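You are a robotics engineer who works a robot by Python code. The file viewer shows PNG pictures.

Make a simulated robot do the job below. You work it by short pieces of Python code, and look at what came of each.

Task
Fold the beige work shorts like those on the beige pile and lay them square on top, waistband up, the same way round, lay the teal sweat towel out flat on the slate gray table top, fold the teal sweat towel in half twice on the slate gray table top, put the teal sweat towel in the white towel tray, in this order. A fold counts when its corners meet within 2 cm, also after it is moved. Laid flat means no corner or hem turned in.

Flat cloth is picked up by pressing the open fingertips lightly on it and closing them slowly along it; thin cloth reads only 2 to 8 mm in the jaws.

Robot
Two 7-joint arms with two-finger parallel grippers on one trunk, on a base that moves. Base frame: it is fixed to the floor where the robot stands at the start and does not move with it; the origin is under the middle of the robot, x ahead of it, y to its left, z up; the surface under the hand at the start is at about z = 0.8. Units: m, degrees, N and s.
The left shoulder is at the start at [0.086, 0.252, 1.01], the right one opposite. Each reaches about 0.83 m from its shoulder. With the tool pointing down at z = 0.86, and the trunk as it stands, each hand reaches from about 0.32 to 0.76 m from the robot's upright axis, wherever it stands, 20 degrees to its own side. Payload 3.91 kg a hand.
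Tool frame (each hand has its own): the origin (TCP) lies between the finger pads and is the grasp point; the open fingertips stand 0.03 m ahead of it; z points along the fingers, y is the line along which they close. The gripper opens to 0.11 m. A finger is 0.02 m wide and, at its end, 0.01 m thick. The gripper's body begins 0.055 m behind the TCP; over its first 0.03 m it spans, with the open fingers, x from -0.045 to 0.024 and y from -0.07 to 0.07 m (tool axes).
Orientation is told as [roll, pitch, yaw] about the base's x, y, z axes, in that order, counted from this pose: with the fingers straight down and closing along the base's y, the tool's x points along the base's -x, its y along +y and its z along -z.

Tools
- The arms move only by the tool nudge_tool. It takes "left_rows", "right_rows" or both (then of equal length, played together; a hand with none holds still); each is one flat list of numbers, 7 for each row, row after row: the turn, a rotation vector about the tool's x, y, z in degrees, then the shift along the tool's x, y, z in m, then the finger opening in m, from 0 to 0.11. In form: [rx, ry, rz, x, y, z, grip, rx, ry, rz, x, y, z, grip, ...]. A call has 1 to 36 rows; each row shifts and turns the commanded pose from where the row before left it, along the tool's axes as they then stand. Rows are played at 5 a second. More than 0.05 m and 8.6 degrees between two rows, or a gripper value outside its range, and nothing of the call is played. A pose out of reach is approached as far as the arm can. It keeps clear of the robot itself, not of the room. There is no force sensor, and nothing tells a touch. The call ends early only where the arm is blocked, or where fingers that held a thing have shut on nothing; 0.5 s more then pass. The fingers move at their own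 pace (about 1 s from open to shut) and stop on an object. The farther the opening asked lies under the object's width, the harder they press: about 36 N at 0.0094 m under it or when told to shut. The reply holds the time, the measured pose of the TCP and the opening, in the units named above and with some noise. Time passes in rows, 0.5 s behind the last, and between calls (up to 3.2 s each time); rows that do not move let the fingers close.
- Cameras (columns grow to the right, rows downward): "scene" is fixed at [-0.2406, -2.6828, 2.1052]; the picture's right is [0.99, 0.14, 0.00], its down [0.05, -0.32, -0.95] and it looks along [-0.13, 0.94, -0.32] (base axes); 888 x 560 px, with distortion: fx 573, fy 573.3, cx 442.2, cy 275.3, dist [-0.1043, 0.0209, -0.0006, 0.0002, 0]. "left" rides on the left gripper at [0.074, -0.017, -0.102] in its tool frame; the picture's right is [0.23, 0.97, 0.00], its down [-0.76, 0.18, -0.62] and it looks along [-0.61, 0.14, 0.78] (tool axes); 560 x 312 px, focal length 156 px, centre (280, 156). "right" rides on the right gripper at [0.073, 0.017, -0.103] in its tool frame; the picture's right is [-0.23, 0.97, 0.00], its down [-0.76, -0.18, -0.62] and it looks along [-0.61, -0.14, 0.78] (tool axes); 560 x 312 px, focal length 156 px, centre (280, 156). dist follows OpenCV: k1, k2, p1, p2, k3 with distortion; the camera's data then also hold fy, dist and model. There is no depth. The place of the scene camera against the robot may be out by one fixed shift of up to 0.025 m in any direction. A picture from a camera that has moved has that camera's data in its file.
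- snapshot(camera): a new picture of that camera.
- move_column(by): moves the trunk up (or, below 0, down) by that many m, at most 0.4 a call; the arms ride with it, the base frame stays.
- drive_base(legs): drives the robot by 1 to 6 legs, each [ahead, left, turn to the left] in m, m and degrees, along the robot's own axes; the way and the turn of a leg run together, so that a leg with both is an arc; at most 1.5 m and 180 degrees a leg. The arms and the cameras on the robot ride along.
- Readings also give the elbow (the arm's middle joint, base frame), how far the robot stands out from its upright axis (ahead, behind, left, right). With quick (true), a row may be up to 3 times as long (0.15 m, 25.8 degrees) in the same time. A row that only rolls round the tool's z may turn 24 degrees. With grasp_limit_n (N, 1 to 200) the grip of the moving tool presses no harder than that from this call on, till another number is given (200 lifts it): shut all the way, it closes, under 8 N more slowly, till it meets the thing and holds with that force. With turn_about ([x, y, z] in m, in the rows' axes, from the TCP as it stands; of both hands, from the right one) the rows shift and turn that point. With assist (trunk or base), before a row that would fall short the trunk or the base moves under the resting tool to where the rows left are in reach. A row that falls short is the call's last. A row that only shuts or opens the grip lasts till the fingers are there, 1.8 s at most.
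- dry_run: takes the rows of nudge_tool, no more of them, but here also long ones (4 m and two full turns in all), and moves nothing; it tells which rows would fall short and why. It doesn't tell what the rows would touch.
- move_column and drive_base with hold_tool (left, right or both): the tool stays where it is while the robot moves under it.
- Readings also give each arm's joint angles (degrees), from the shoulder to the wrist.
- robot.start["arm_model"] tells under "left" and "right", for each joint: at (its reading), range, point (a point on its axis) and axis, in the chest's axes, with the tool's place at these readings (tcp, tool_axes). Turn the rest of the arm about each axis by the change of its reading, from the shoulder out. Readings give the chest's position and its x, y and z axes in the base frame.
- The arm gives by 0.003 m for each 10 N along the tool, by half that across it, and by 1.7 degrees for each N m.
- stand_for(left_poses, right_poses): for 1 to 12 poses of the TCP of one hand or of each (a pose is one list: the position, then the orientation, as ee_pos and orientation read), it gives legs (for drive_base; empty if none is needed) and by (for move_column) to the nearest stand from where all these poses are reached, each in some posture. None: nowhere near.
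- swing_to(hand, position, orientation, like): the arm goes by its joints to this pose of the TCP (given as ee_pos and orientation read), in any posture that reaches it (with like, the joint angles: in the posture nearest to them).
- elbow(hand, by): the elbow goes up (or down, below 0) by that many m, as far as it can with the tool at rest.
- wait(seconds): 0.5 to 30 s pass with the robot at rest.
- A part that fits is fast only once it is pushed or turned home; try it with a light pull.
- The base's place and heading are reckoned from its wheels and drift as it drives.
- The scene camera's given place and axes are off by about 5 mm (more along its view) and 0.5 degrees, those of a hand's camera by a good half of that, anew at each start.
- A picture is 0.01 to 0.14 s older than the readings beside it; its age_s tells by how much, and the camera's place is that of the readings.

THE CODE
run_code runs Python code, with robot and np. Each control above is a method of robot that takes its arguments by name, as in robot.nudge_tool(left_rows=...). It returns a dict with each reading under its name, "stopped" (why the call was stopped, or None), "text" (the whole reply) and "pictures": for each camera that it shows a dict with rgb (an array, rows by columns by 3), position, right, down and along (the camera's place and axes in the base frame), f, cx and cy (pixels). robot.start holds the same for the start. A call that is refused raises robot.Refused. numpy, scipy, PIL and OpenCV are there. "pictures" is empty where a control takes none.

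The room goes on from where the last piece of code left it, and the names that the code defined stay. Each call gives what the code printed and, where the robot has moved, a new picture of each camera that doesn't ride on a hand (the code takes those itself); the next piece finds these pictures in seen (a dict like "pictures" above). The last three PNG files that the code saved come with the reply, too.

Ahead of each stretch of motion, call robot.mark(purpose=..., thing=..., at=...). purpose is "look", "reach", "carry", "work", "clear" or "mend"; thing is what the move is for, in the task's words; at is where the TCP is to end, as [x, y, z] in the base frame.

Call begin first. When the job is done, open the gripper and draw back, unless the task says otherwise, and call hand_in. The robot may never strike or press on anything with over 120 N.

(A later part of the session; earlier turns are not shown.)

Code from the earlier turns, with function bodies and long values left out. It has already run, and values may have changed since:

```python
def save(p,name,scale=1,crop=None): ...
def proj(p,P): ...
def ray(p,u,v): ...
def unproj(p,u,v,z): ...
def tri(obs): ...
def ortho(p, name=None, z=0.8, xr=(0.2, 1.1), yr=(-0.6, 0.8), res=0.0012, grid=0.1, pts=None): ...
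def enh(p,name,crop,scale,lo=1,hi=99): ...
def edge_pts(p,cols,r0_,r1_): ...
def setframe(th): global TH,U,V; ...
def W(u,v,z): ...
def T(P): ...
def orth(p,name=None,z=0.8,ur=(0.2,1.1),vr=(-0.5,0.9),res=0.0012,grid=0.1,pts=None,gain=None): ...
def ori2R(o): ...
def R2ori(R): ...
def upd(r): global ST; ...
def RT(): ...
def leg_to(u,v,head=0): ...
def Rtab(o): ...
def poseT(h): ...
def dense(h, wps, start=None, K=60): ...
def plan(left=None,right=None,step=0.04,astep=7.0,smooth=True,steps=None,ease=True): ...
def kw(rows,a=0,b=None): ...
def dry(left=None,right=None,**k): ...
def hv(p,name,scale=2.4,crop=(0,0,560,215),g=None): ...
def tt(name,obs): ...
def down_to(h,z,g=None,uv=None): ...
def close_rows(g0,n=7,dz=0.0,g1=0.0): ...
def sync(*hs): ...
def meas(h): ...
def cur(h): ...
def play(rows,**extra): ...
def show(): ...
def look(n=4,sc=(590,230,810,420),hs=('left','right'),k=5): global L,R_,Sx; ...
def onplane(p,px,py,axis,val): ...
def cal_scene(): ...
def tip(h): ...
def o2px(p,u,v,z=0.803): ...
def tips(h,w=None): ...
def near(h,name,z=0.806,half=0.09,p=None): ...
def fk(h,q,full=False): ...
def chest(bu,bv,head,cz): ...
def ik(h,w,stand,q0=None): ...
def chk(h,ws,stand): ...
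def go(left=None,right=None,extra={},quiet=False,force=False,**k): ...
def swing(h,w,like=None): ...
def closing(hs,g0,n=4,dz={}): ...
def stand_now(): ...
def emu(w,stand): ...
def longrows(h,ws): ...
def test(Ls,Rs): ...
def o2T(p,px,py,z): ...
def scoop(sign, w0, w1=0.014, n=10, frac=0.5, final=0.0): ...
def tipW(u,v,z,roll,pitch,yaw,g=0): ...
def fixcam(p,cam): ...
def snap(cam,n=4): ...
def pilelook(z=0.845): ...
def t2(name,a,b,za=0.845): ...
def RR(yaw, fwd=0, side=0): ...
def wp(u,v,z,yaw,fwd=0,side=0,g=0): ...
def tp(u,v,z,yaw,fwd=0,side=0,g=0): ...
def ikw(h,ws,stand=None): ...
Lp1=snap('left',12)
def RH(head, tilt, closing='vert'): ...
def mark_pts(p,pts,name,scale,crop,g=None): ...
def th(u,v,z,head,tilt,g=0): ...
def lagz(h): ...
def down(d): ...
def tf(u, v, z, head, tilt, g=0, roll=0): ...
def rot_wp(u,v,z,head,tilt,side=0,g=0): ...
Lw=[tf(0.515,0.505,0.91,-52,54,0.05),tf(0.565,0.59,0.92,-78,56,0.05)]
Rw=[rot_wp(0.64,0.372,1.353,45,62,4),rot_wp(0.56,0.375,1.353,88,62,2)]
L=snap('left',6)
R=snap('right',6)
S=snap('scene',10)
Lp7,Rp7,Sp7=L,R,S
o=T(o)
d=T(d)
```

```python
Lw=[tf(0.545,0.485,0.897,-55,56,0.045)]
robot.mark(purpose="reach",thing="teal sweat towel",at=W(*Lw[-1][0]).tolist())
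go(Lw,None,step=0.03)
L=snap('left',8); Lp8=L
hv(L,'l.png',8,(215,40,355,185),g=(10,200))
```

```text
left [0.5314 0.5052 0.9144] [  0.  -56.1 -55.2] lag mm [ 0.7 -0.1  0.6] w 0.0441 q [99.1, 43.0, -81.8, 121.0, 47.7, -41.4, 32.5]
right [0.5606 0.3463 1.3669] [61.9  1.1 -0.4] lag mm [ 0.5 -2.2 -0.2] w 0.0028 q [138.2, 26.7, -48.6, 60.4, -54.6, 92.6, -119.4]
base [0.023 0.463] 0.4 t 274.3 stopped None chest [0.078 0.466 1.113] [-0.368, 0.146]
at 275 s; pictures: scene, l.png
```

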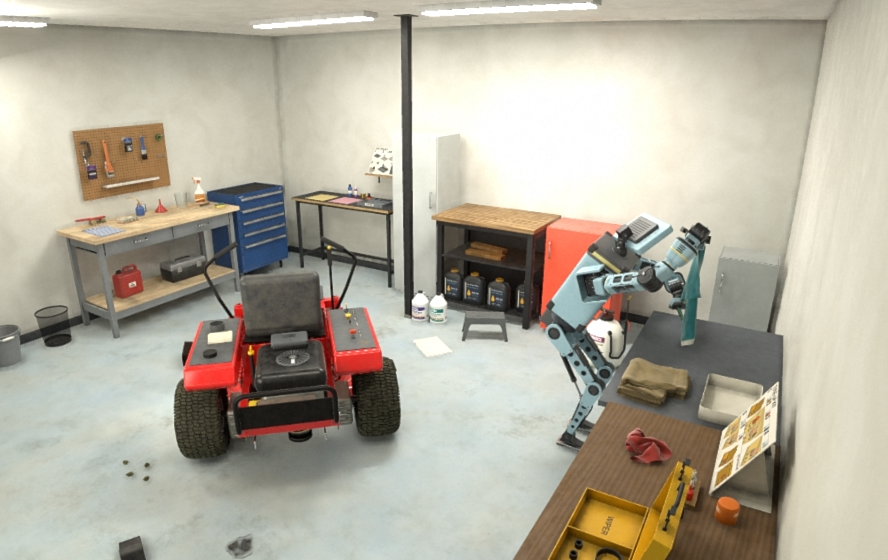

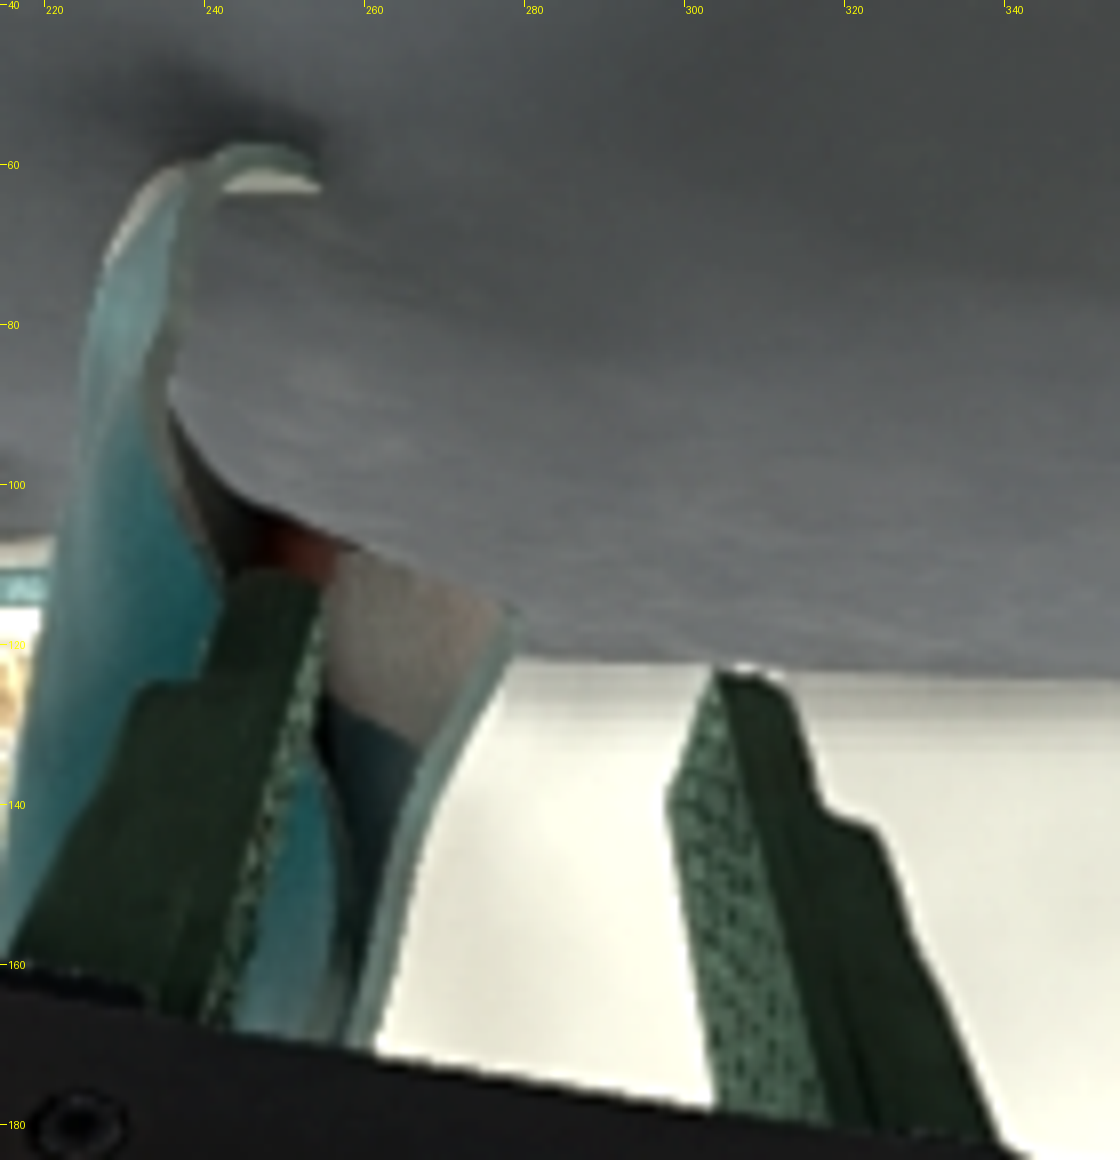

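```python
for nm,a,b in [('cornerL',(251.5,106),(279,115)),('cornerR',(265,108),(279,115)),('bandL',(251.5,119),(268,133.5)),('bandR',(263.5,119),(268,133.5)),('C3',(256.5,77),(254,63))]:
    tt(nm,[(Lp7,*a),(Lp8,*b)])
```

```text
cornerL [0.5551 0.4717 0.8849] [0.0015, 0.0015]
cornerR [0.5857 0.4368 0.8769] [0.0007, 0.0007]
bandL [0.5621 0.4506 0.9043] [0.0002, 0.0002]
bandR [0.5911 0.4154 0.8992] [0.0036, 0.0036]
C3 [0.5687 0.3793 0.8064] [0.002, 0.002]
at 275 s; pictures: none, as the robot has not moved
```

```python
Lw=[tf(0.560,0.462,0.895,-68,58,0.045)]
robot.mark(purpose="reach",thing="teal sweat towel",at=W(*Lw[-1][0]).tolist())
go(Lw,None,step=0.015,astep=4)
L=snap('left',8); Lp9=L
mark_pts(L,[(0.5551,0.4717,0.8849),(0.5857,0.4368,0.8769)],'l.png',8,(215,40,355,185),g=(10,200))
```

```text
left [0.5511 0.4858 0.9116] [  0.2 -58.2 -68.1] lag mm [0.6 0.2 0.7] w 0.0441 q [105.5, 40.1, -88.6, 110.1, 74.2, -28.3, 3.5]
right [0.5607 0.3463 1.3668] [61.9  1.1 -0.4] lag mm [ 0.6 -2.2 -0.3] w 0.0028 q [138.2, 26.7, -48.6, 60.4, -54.6, 92.6, -119.4]
base [0.023 0.463] 0.4 t 275.8 stopped None chest [0.078 0.466 1.113] [-0.368, 0.146]
at 276 s; pictures: scene, l.png
```

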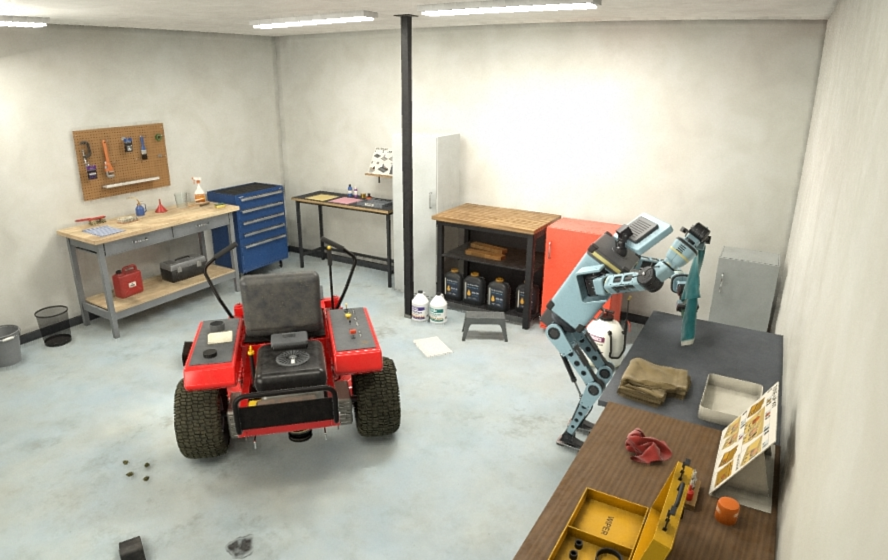

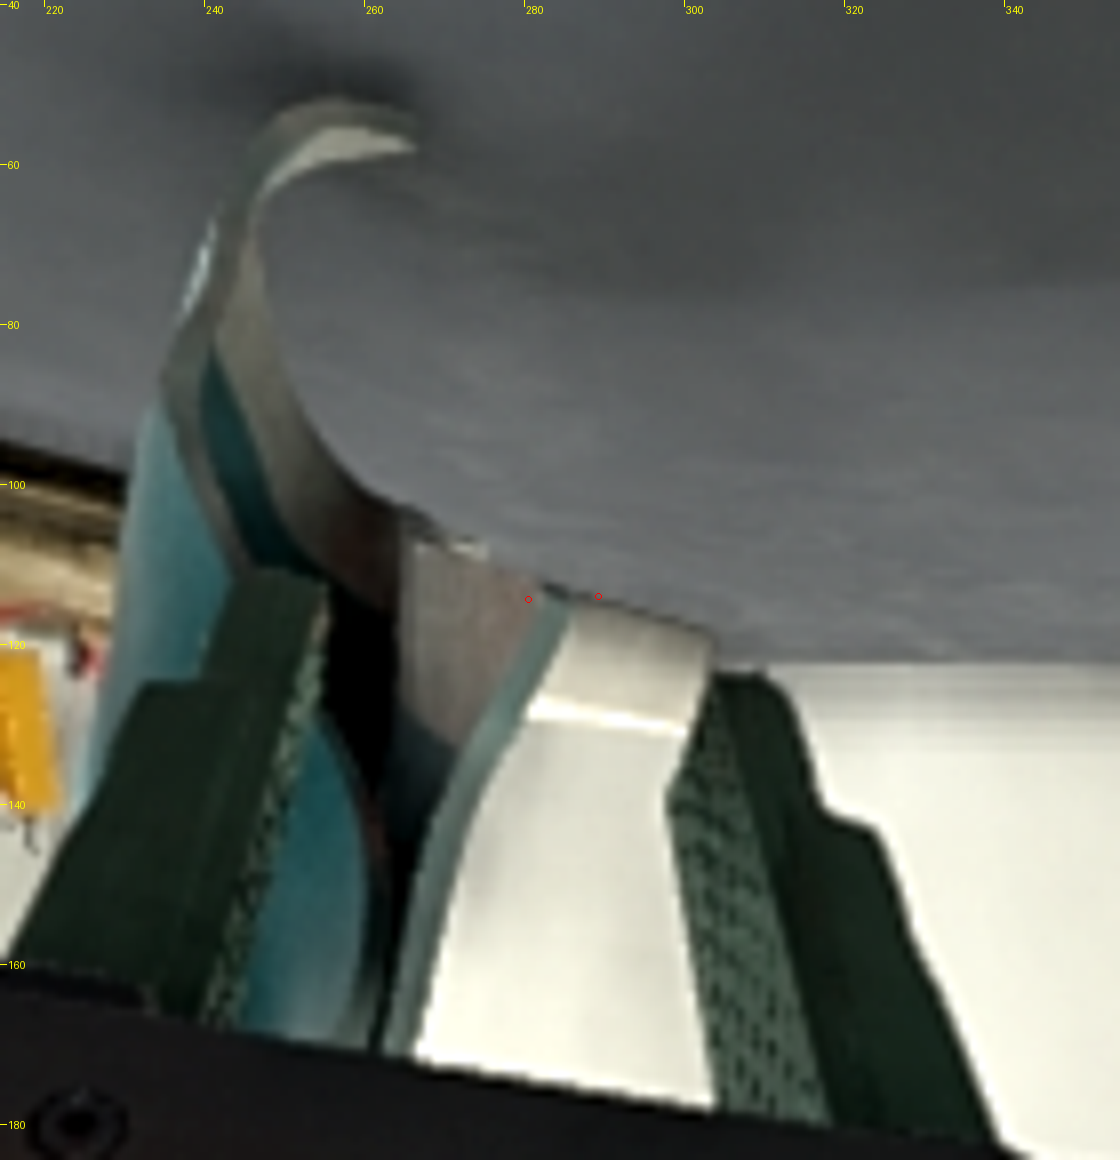

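```python
X1=tt('corner',[(Lp8,277.5,115),(Lp9,284,114.5)])
X2=tt('band',[(Lp8,268,133.5),(Lp9,273,133.5)])
tt('corner3',[(Lp7,264,108),(Lp8,277.5,115),(Lp9,284,114.5)])
tt('corner3b',[(Lp7,252,106),(Lp8,277.5,115),(Lp9,284,114.5)])
print(np.round(o2px(Lp7,*X1),1),np.round(o2px(Lp7,*X2),1))
tt('C3',[(Lp7,256.5,77),(Lp8,254,63),(Lp9,266,58)])
tt('C3',[(Lp8,254,63),(Lp9,266,58)])
L=snap('left',8)
hv(L,'l.png',8,(215,40,355,185),g=(10,200))
```

```text
corner [0.5689 0.4536 0.8809] [0.0006, 0.0006]
band [0.5632 0.4491 0.9033] [0.0007, 0.0007]
corner3 [0.5833 0.4341 0.8775] [0.0011, 0.0019, 0.0028]
corner3b [0.5571 0.4695 0.8844] [0.0016, 0.0018, 0.0024]
[257.9 106.3] [252.1 118.5]
C3 [0.5682 0.3793 0.806 ] [0.0025, 0.0015, 0.0012]
C3 [0.5651 0.3852 0.8075] [0.0003, 0.0003]
at 276 s; pictures: l.png
```

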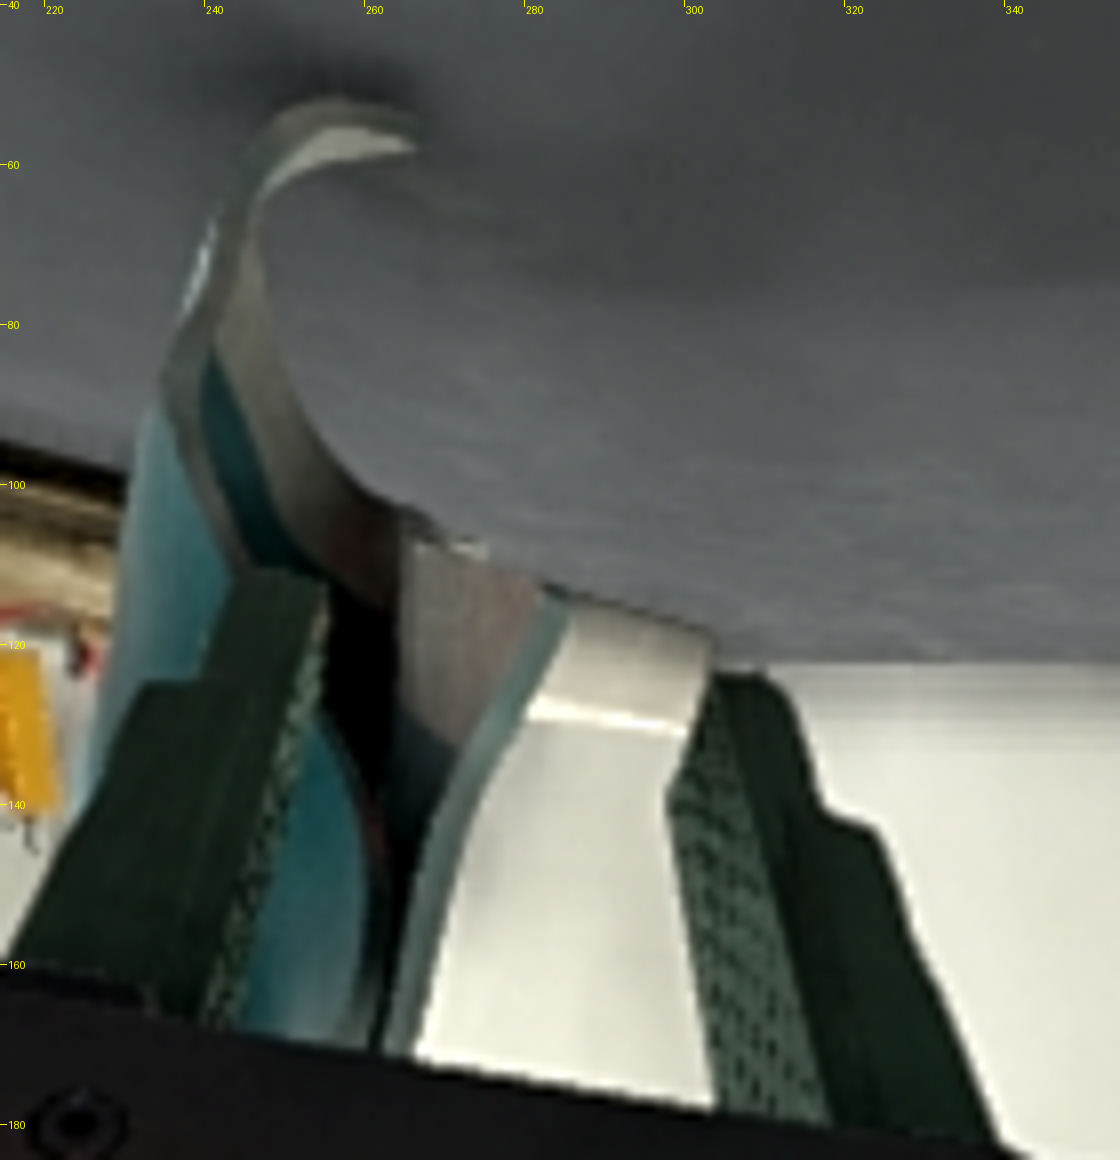

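```python
Lw=[tf(0.5665,0.429,0.888,-77,60,0.036)]
robot.mark(purpose="reach",thing="teal sweat towel",at=W(*Lw[-1][0]).tolist())
rows,_=plan(Lw,None,step=0.012,astep=4)
rows['left']=np.vstack([rows['left'],close_rows(0.036,3)])
play(rows); show()
L=snap('left',8)
hv(L,'l.png',8,(215,40,355,185),g=(10,200))
```

```text
left [0.5616 0.4539 0.9034] [ -0.2 -60.2 -76.7] lag mm [ 0.9 -0.4  0.4] w 0.0038 q [104.2, 34.0, -87.9, 100.5, 96.8, -27.7, -23.6]
right [0.5604 0.3461 1.3667] [61.9  1.1 -0.4] lag mm [ 0.2 -2.4 -0.4] w 0.0028 q [138.1, 26.8, -48.6, 60.5, -54.6, 92.5, -119.3]
base [0.023 0.463] 0.4 t 283.2 stopped None chest [0.078 0.466 1.113] [-0.368, 0.146]
at 283 s; pictures: scene, l.png
```

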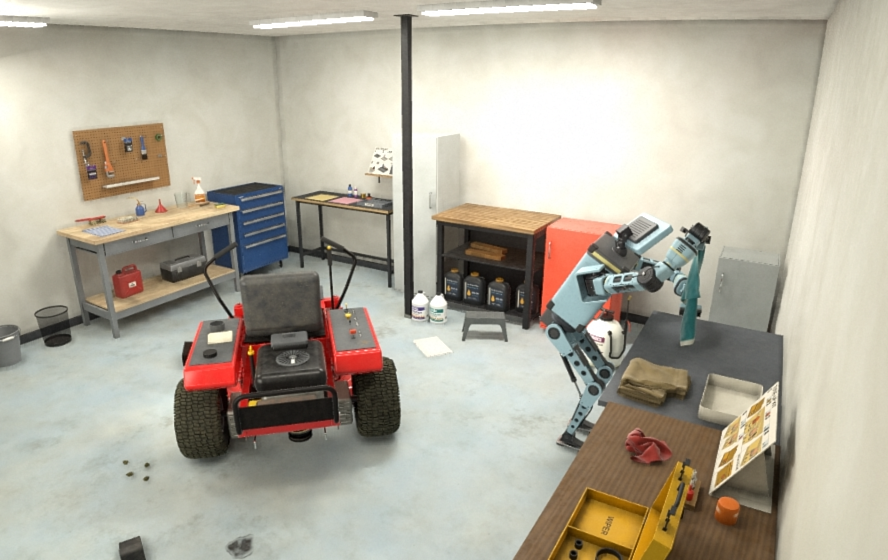

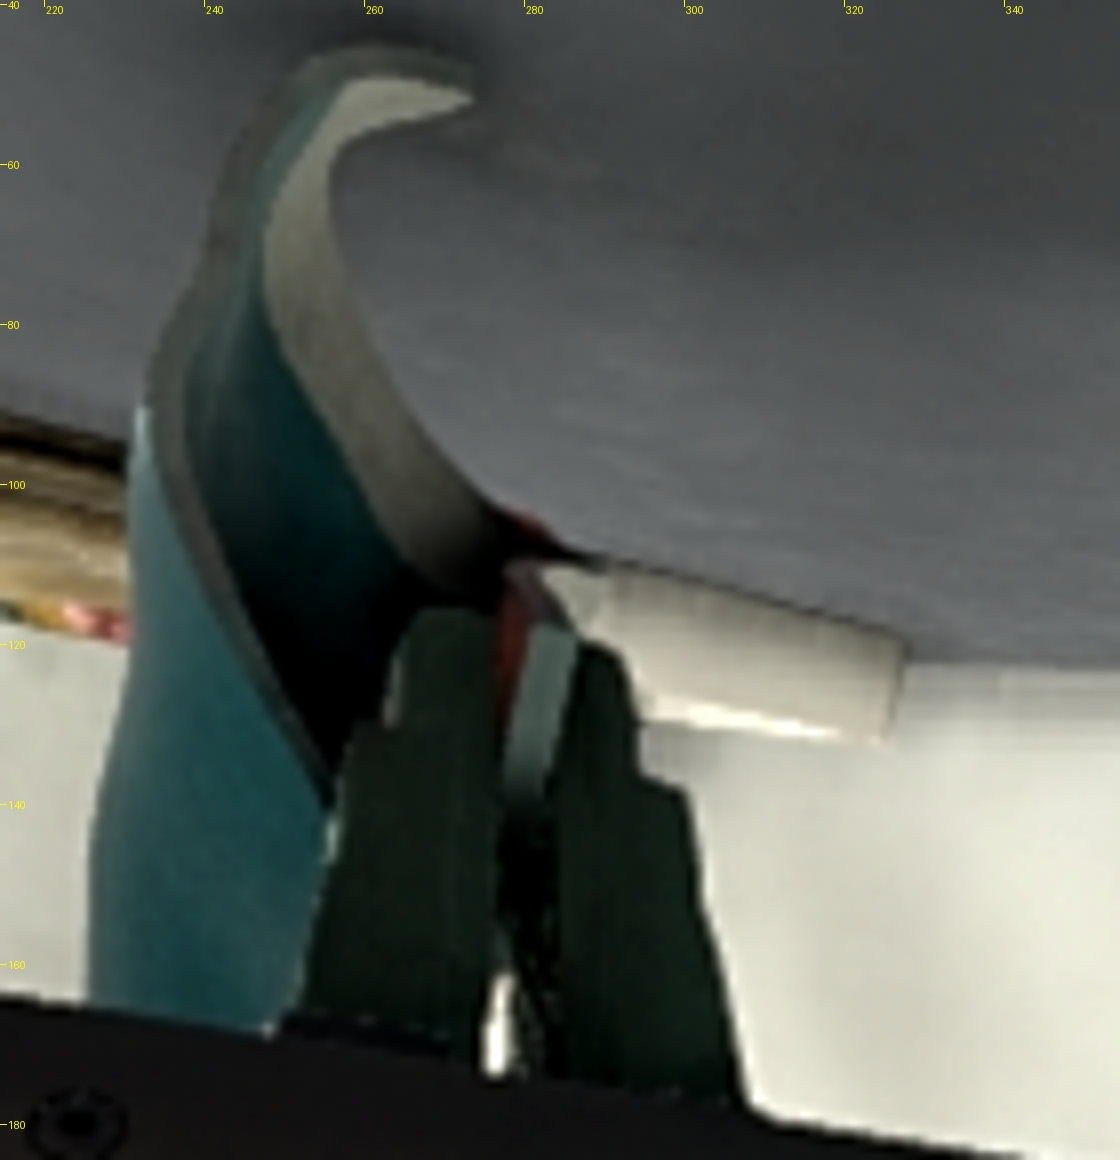

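```python
def pair(cu,cv,cz,phi,D):
    d=np.array([0,np.cos(np.radians(phi)),-np.sin(np.radians(phi))])*D/2; c=np.array([cu,cv,cz]); return c+d,c-d
Lw=[];Rw=[]
for (cu,cv,cz,phi,D,lo,ro) in [(0.535,0.425,1.14,58,0.455,(-83,8,-42),(0,8,56)),(0.485,0.445,1.145,29,0.452,(-88,12,-20),(0,18,46)),(0.43,0.455,1.135,0,0.45,(-90,12,0),(0,25,35))]:
    a,b=pair(cu,cv,cz,phi,D); Lw.append(tp(*a,*lo)); Rw.append(tp(*b,*ro))
ikw('left',Lw); ikw('right',Rw)
rows,tr=plan(Lw,Rw,step=0.03)
print([round(float(np.linalg.norm((p+0.03*R_[:,2])-(q+0.03*Q[:,2]))),3) for p,R_,q,Q in zip(*tr['left'],*tr['right'])])
robot.mark(purpose="work",thing="teal sweat towel",at=W(*Lw[-1][0]).tolist())
go(Lw,Rw,step=0.03)
L,R,S=look(n=6,sc=(610,220,770,380),k=6)
```

```text
left [0.532, 0.566, 0.969, 4.459, -42.426, -87.806] OK  [102, 45, -70, 107, 99, -63, -30] elb [0.33 0.94 1.05] wr [0.51 0.69 1.11]
   left [0.479, 0.653, 1.063, 12.044, -19.974, -92.252] OK  [119, 54, -68, 118, 101, -87, -24] elb [0.3  0.97 1.12] wr [0.44 0.72 1.24]
   left [0.424, 0.68, 1.164, 12.0, 0.0, -90.0] OK  [138, 47, -68, 116, 110, -112, -16] elb [0.31 0.94 1.21] wr [0.38 0.68 1.35]
   right [0.533, 0.28, 1.35, 56.0, -8.0, 0.0] OK  [138, 38, -56, 69, -51, 94, -128] elb [0.34 0.03 1.22] wr [0.52 0.12 1.45]
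   right [0.479, 0.226, 1.274, 46.0, -18.0, 0.0] OK  [132, 57, -54, 96, -55, 90, -130] elb [ 0.28 -0.05  1.17] wr [0.44 0.09 1.4 ]
   right [0.42, 0.213, 1.157, 35.0, -25.0, -0.0] OK  [124, 76, -57, 126, -63, 78, -129] elb [ 0.2  -0.1   1.13] wr [0.35 0.1  1.3 ]
[0.468, 0.465, 0.46, 0.457, 0.455, 0.455, 0.455, 0.455, 0.455, 0.453, 0.448, 0.446, 0.446, 0.448, 0.45]
left [0.4246 0.68   1.1649] [ 11.7   0.1 -90.2] lag mm [ 0.9 -0.   0.6] w 0.0038 q [153.2, 48.8, -82.2, 117.1, 114.7, -104.3, -18.4]
right [0.4195 0.2117 1.1562] [ 35.  -25.    0.2] lag mm [-0.1 -1.1 -1.1] w 0.0028 q [116.0, 75.4, -44.5, 127.0, -63.0, 80.9, -128.1]
base [0.023 0.463] 0.4 t 286.5 stopped None chest [0.078 0.466 1.113] [-0.368, 0.146]
at 292 s; pictures: scene, l.png, r.png, s.png
```

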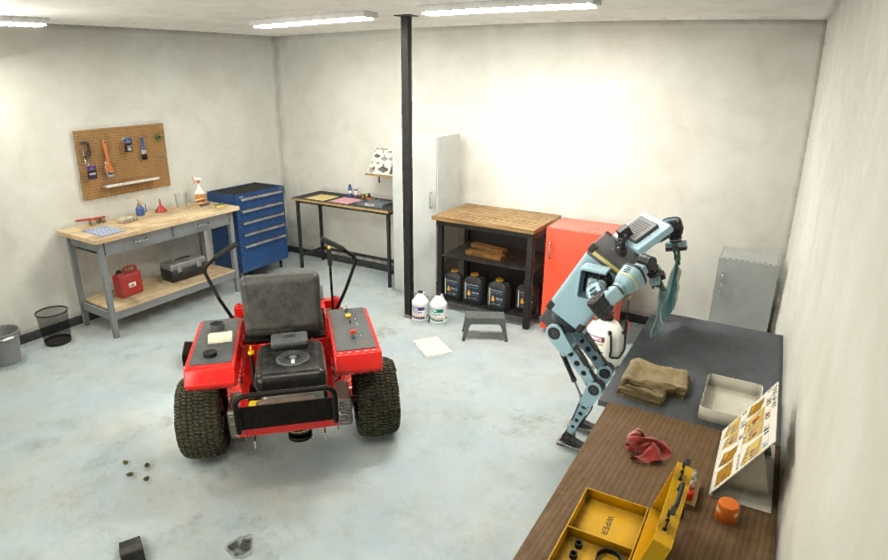

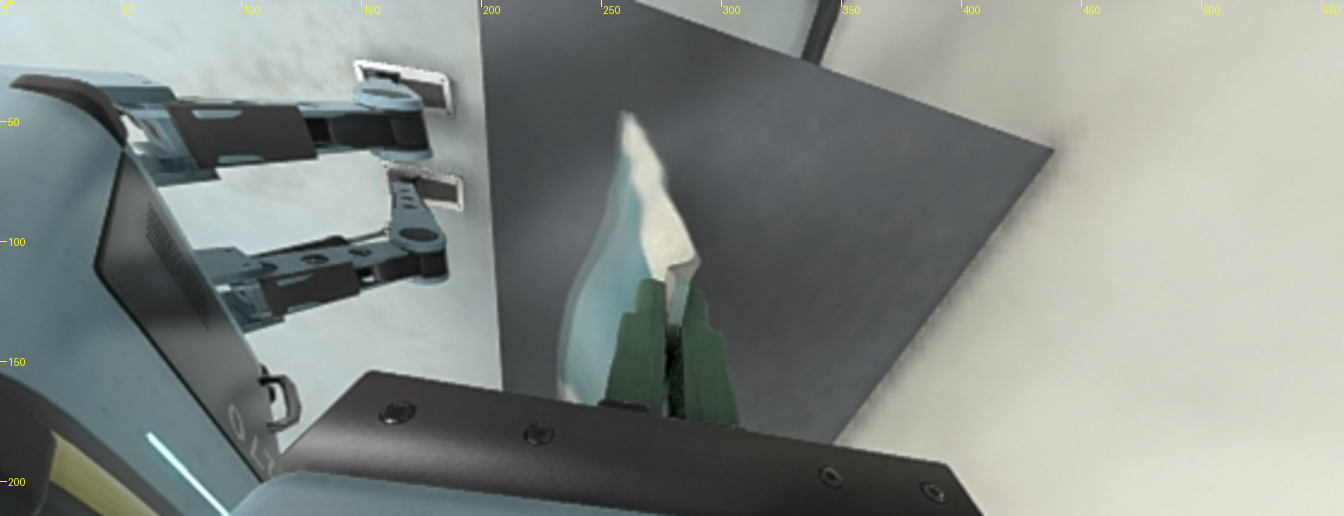

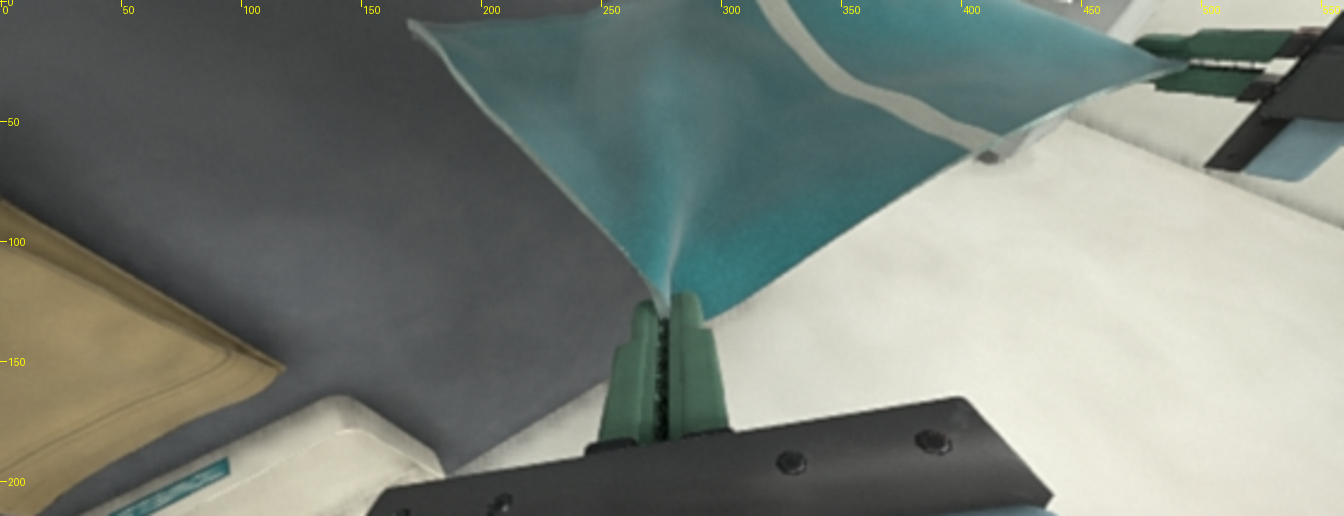

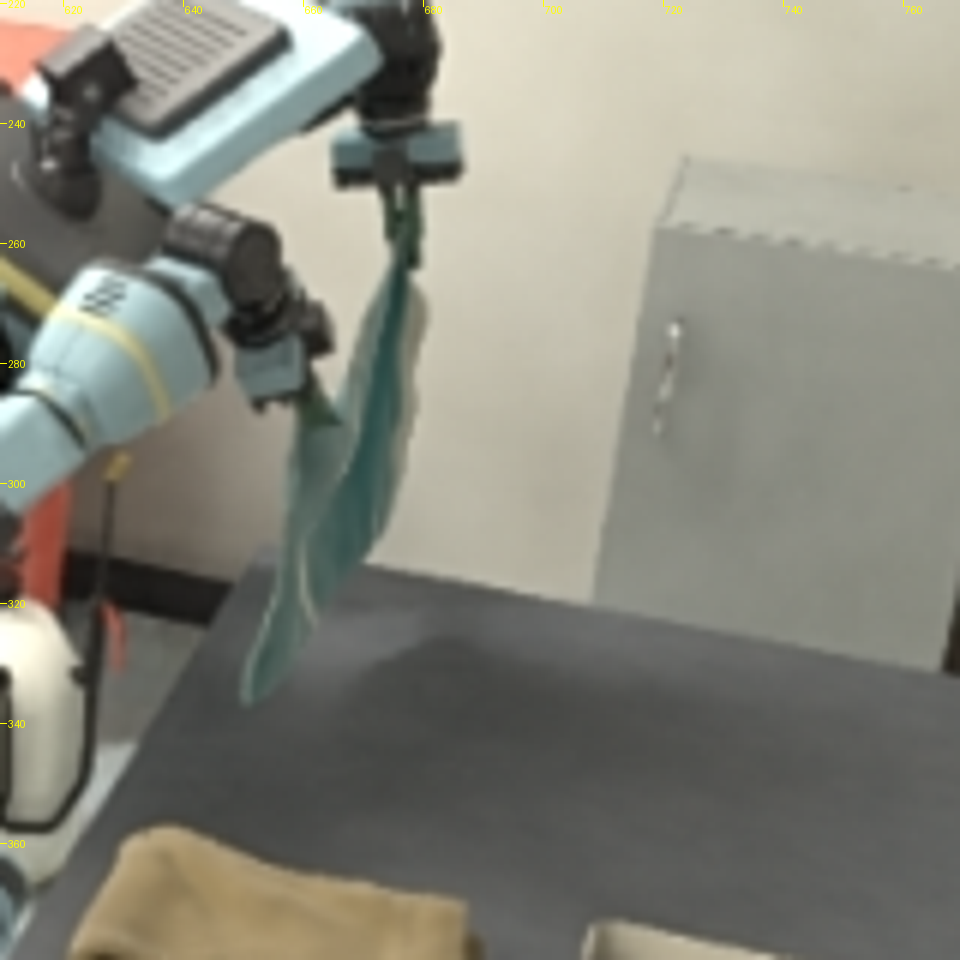

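```python
L,R,S=look(n=8,sc=(635,250,705,350),k=10)
Lp10,Rp10,Sp10=L,R,S
```

```text
at 292 s; pictures: l.png, r.png, s.png
```

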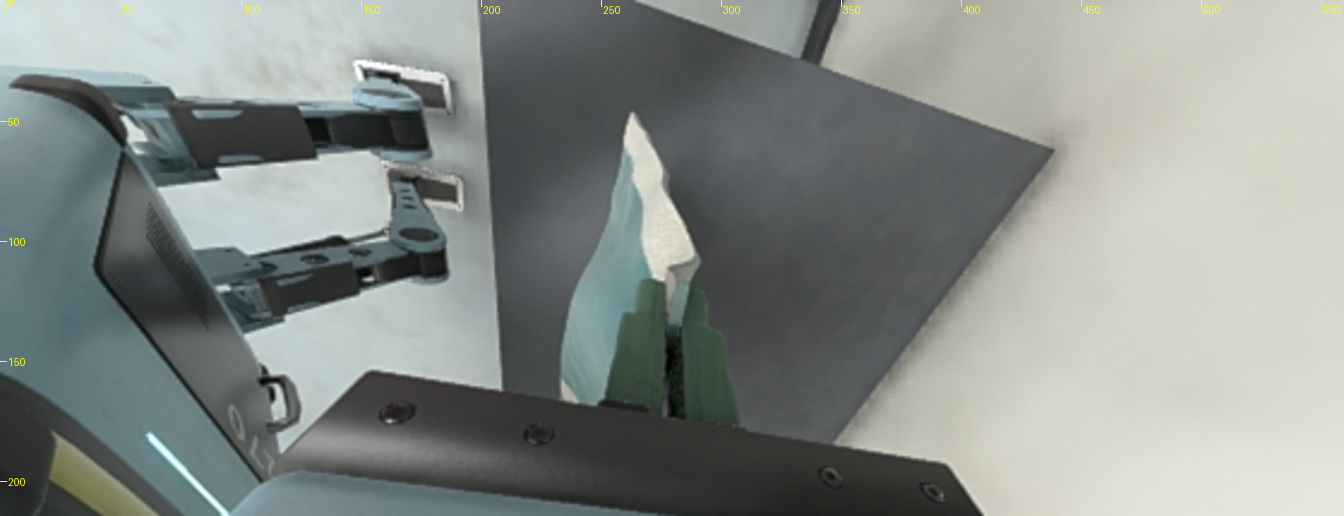

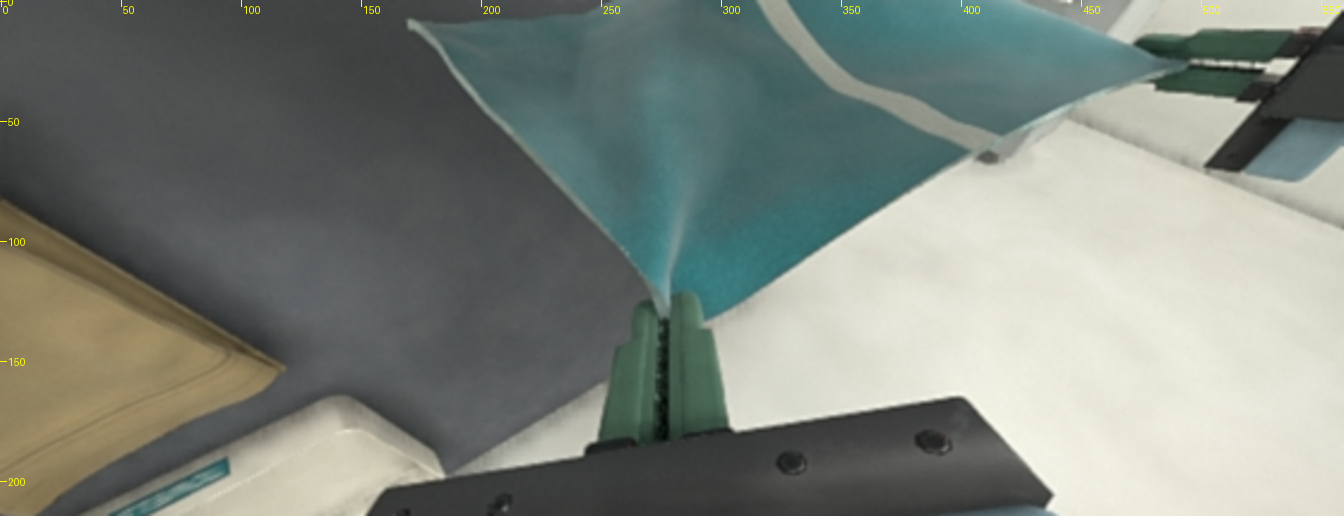

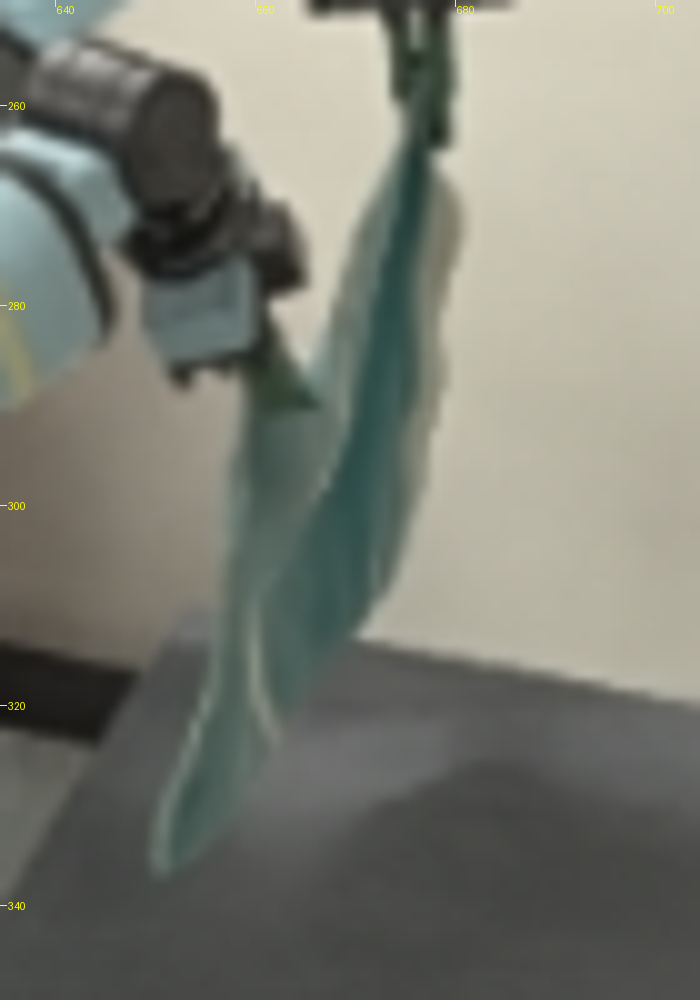

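```python
tt('C1',[(Rp10,170.5,9),(Sp10,651,337)])
tt('C3',[(Lp10,263,46),(Sp10,671,309)])
path=[(0.375,1.105,5,15,30),(0.365,1.075,3,12,30),(0.44,1.04,8,15,30),(0.53,0.975,10,14,27),(0.61,0.895,10,10,24),(0.66,0.835,6,6,20),(0.685,0.815,5,5,18)]
Lw=[tp(u,0.68,z,-90,fl,0) for u,z,fl,fr,sr in path]; Rw=[tp(u,0.228,z,0,fr,sr) for u,z,fl,fr,sr in path]
ikw('left',Lw); ikw('right',Rw)
print(test(Lw,Rw))
```

```text
C1 [0.4021 0.2242 0.8708] [0.0011, 0.0011]
C3 [0.4338 0.7073 0.8589] [0.0142, 0.0142]
   left [0.372, 0.68, 1.135, 5.0, 0.0, -90.0] OK  [134, 49, -64, 125, 118, -113, -7] elb [0.31 0.95 1.19] wr [0.36 0.68 1.32]
   left [0.363, 0.68, 1.105, 3.0, 0.0, -90.0] OK  [131, 51, -65, 129, 118, -110, -6] elb [0.3  0.96 1.17] wr [0.35 0.68 1.29]
   left [0.436, 0.68, 1.07, 8.0, 0.0, -90.0] OK  [126, 50, -70, 123, 102, -107, -16] elb [0.32 0.95 1.15] wr [0.41 0.68 1.26]
   left [0.525, 0.68, 1.005, 10.0, 0.0, -90.0] OK  [119, 46, -77, 110, 87, -99, -27] elb [0.34 0.94 1.12] wr [0.49 0.68 1.19]
   left [0.605, 0.68, 0.925, 10.0, 0.0, -90.0] OK  [112, 39, -82, 92, 79, -89, -38] elb [0.36 0.9  1.09] wr [0.57 0.68 1.11]
   left [0.657, 0.68, 0.865, 6.0, 0.0, -90.0] OK  [108, 30, -84, 71, 78, -85, -49] elb [0.38 0.86 1.06] wr [0.64 0.68 1.05]
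   left [0.682, 0.68, 0.845, 5.0, 0.0, -90.0] OK  [107, 24, -84, 59, 79, -83, -55] elb [0.4  0.83 1.05] wr [0.67 0.68 1.03]
   right [0.368, 0.213, 1.13, 30.0, -15.0, 0.0] OK  [140, 79, -74, 132, -56, 81, -123] elb [ 0.17 -0.11  1.15] wr [0.33 0.12 1.29]
   right [0.36, 0.213, 1.1, 30.0, -12.0, 0.0] OK  [137, 82, -76, 135, -57, 79, -123] elb [ 0.16 -0.11  1.14] wr [0.33 0.12 1.26]
   right [0.433, 0.213, 1.065, 30.0, -15.0, 0.0] OK  [131, 76, -81, 127, -67, 73, -130] elb [ 0.2  -0.1   1.13] wr [0.39 0.12 1.22]
   right [0.524, 0.214, 1.001, 27.0, -14.0, -0.0] OK  [123, 65, -87, 112, -75, 68, -137] elb [ 0.26 -0.08  1.12] wr [0.48 0.13 1.17]
   right [0.605, 0.216, 0.922, 24.0, -10.0, 0.0] OK  [116, 52, -91, 91, -77, 66, -146] elb [ 0.32 -0.03  1.1 ] wr [0.58 0.14 1.09]
   right [0.657, 0.218, 0.863, 20.0, -6.0, 0.0] OK  [112, 40, -93, 71, -77, 68, -154] elb [0.36 0.02 1.08] wr [0.64 0.15 1.04]
   right [0.683, 0.219, 0.843, 18.0, -5.0, -0.0] OK  [111, 34, -93, 59, -76, 70, -159] elb [0.38 0.05 1.07] wr [0.67 0.16 1.02]
every row is in reach
at 292 s; pictures: scene
```

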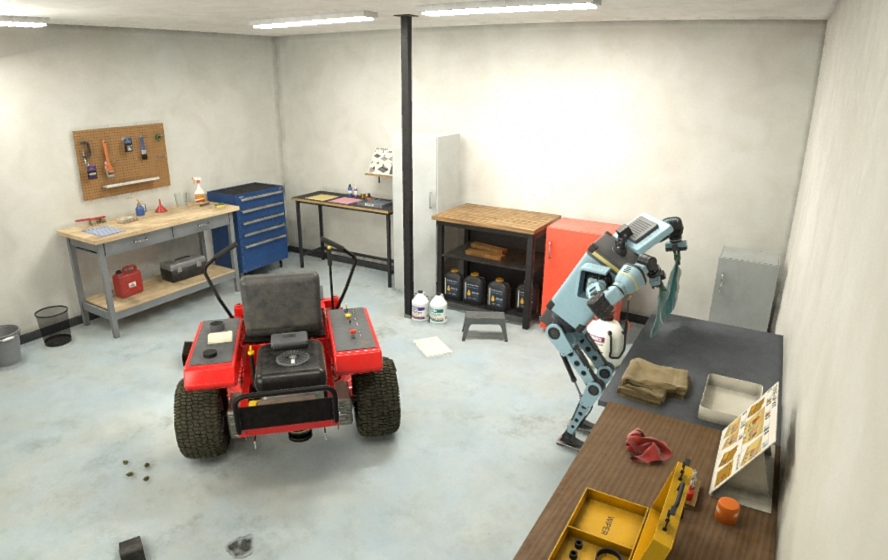

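```python
path=[(0.39,1.112,7,17,32,0.452),(0.378,1.085,5,13,30,0.454),(0.447,1.05,8,15,30,0.456),(0.53,0.985,10,14,27,0.458),(0.61,0.90,9,10,24,0.46),(0.655,0.842,5,6,20,0.461),(0.682,0.816,2,5,18,0.461)]
Lw=[tp(u,0.454+D/2,z,-90,fl,0) for u,z,fl,fr,sr,D in path]; Rw=[tp(u,0.454-D/2,z,0,fr,sr) for u,z,fl,fr,sr,D in path]
robot.mark(purpose="carry",thing="teal sweat towel",at=W(*Lw[-1][0]).tolist())
go(Lw,Rw,steps=[0.025,0.02,0.025,0.028,0.028,0.025,0.018])
L,R,S=look(n=6,sc=(620,270,760,390),k=7)
```

```text
left [0.6807 0.6835 0.8461] [  2.2   0.  -90.1] lag mm [-0.2 -1.   0.1] w 0.0038 q [116.5, 24.2, -97.7, 59.2, 91.0, -79.2, -55.4]
right [0.6794 0.2137 0.8443] [18.2 -4.8  0.1] lag mm [-0.1 -0.5 -0.1] w 0.0028 q [102.1, 35.8, -71.3, 63.7, -91.7, 79.0, -156.1]
base [0.023 0.463] 0.4 t 296.2 stopped None chest [0.077 0.466 1.113] [-0.368, 0.146]
at 296 s; pictures: scene, l.png, r.png, s.png
```

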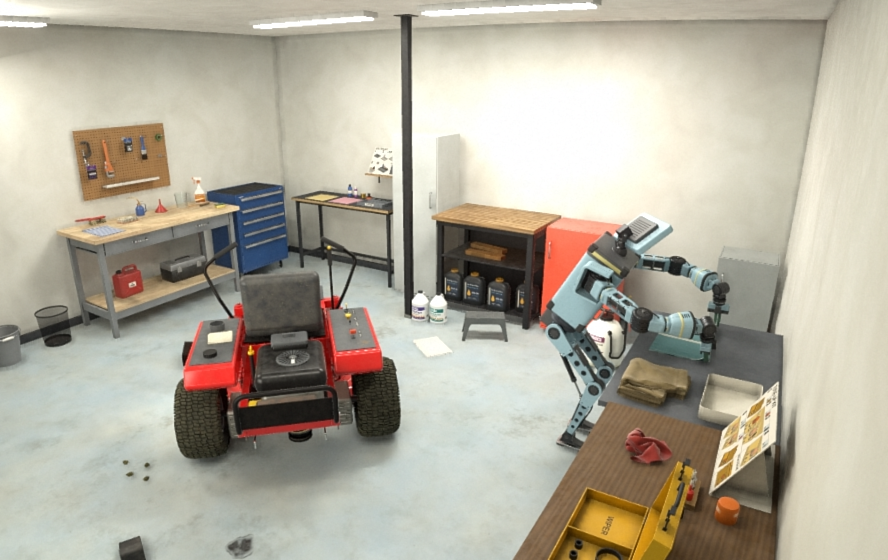

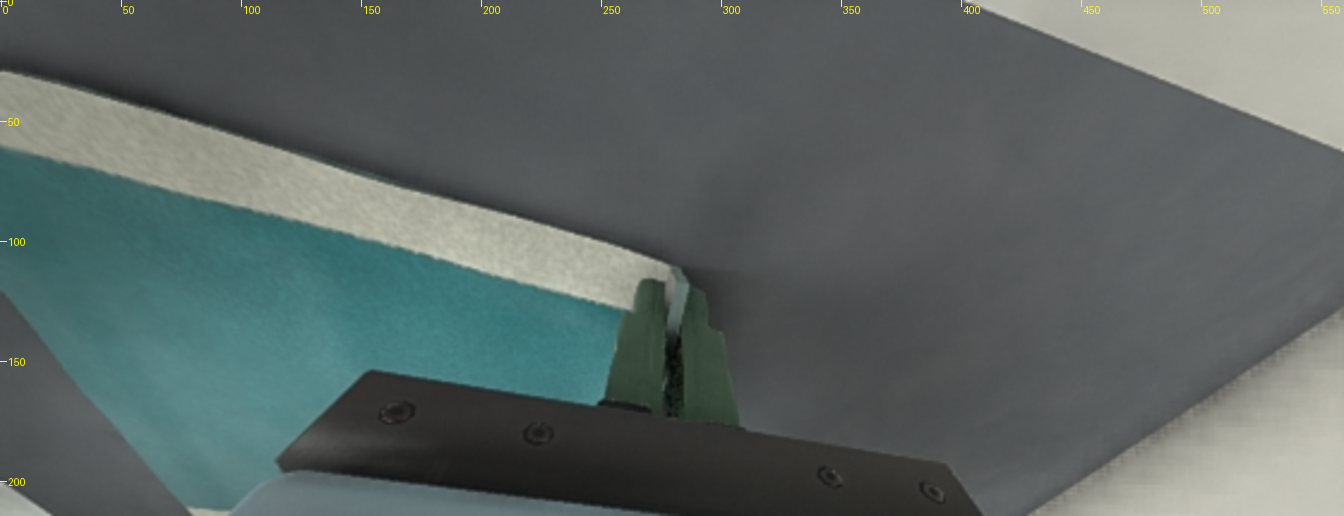

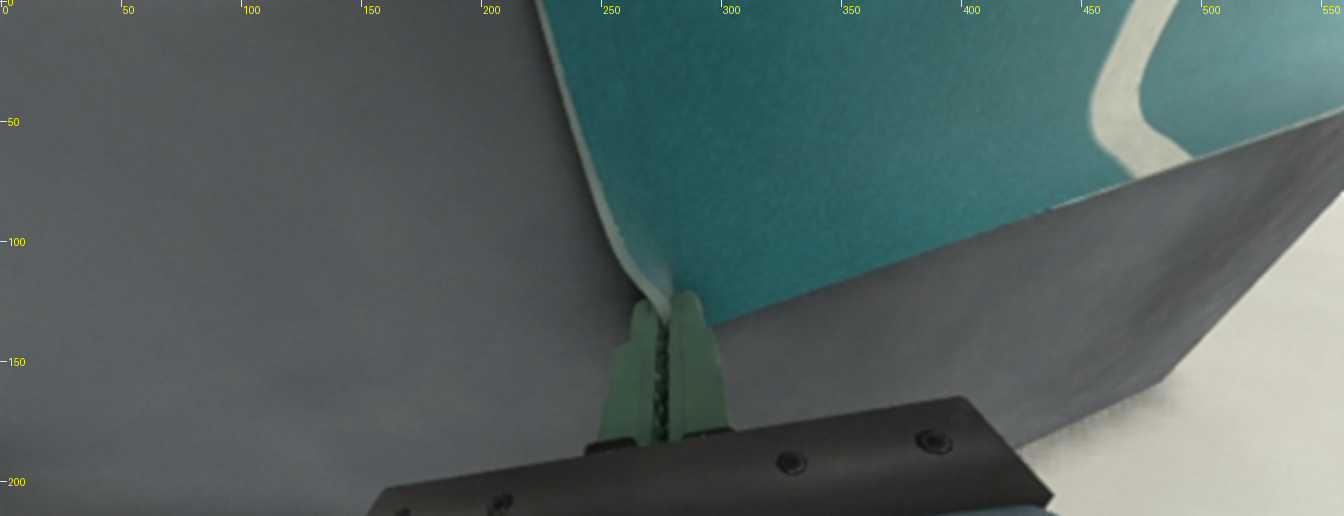

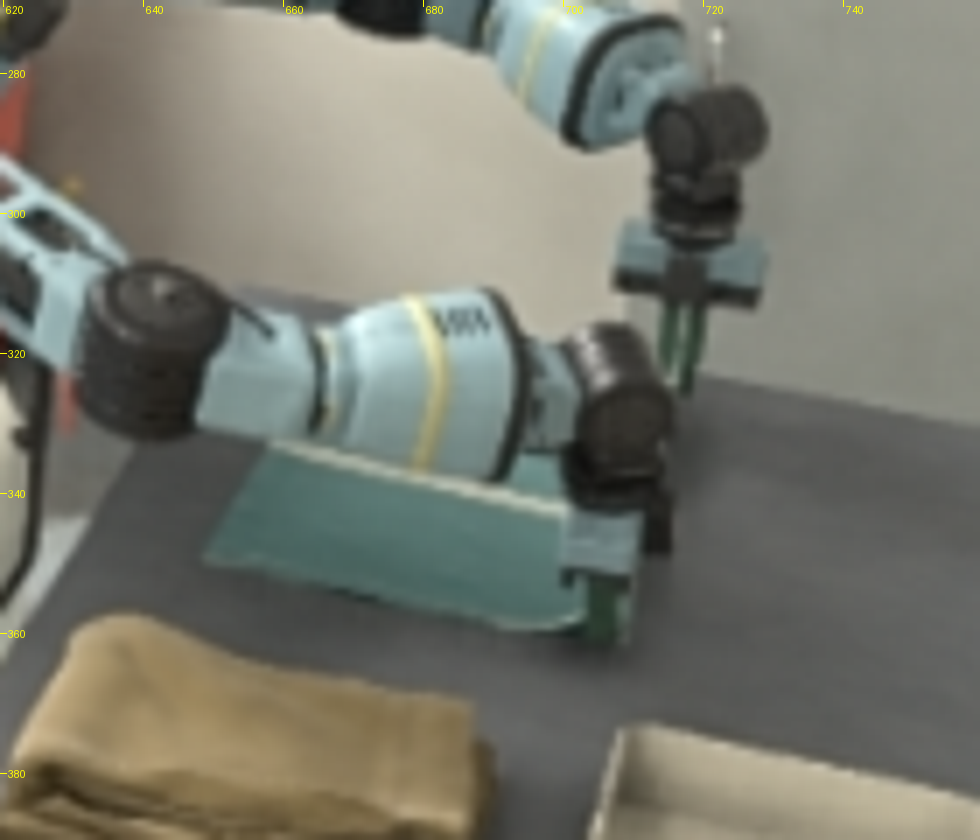

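```python
Lw=[tp(0.700,0.686,0.816,-90,2,0,0.025),tp(0.722,0.686,0.825,-90,2,0,0.042),tp(0.705,0.682,0.915,-90,0,0,0.046)]
Rw=[tp(0.687,0.208,0.816,0,5,14,0.025),tp(0.695,0.187,0.825,0,5,10,0.042),tp(0.690,0.215,0.915,-88,0,0,0.046)]
ikw('left',Lw); ikw('right',Rw)
robot.mark(purpose="clear",thing="teal sweat towel",at=W(*Lw[-1][0]).tolist())
go(Lw,Rw,steps=[0.008,0.012,0.03])
L,R,S=look(n=8,sc=(620,270,760,390),k=7)
```

```text
left [0.699, 0.686, 0.846, 2.0, 0.0, -90.0] OK  [111, 19, -90, 46, 86, -82, -63] elb [0.41 0.8  1.07] wr [0.69 0.69 1.04]
   left [0.721, 0.686, 0.855, 2.0, 0.0, -90.0] OK  [111, 12, -90, 31, 87, -83, -71] elb [0.42 0.76 1.07] wr [0.71 0.69 1.04]
   left [0.705, 0.682, 0.945, 0.0, 0.0, -90.0] OK  [119, 16, -88, 40, 90, -93, -66] elb [0.41 0.78 1.12] wr [0.71 0.68 1.13]
   right [0.684, 0.201, 0.845, 14.0, -5.0, -0.0] OK  [107, 34, -85, 59, -86, 75, -158] elb [0.38 0.05 1.06] wr [0.67 0.15 1.03]
   right [0.692, 0.182, 0.854, 10.0, -5.0, 0.0] OK  [109, 33, -87, 56, -87, 77, -159] elb [0.38 0.06 1.07] wr [0.68 0.15 1.04]
   right [0.69, 0.215, 0.945, 0.0, 0.0, -88.0] OK  [120, 25, -90, 52, -88, 92, -65] elb [0.4  0.1  1.12] wr [0.69 0.21 1.14]
left [0.7053 0.6821 0.9455] [  0.   -0.2 -90.1] lag mm [0.3 0.1 0.5] w 0.0448 q [124.3, 17.5, -95.0, 44.8, 95.9, -90.7, -63.6]
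right [0.69   0.2134 0.9447] [ -0.1   0.  -88.2] lag mm [ 0.  -1.6 -0.3] w 0.0448 q [115.3, 26.7, -74.1, 56.2, -101.0, 99.5, -63.2]
base [0.023 0.463] 0.4 t 300.1 stopped None chest [0.078 0.466 1.114] [-0.368, 0.146]
at 300 s; pictures: scene, l.png, r.png, s.png
```

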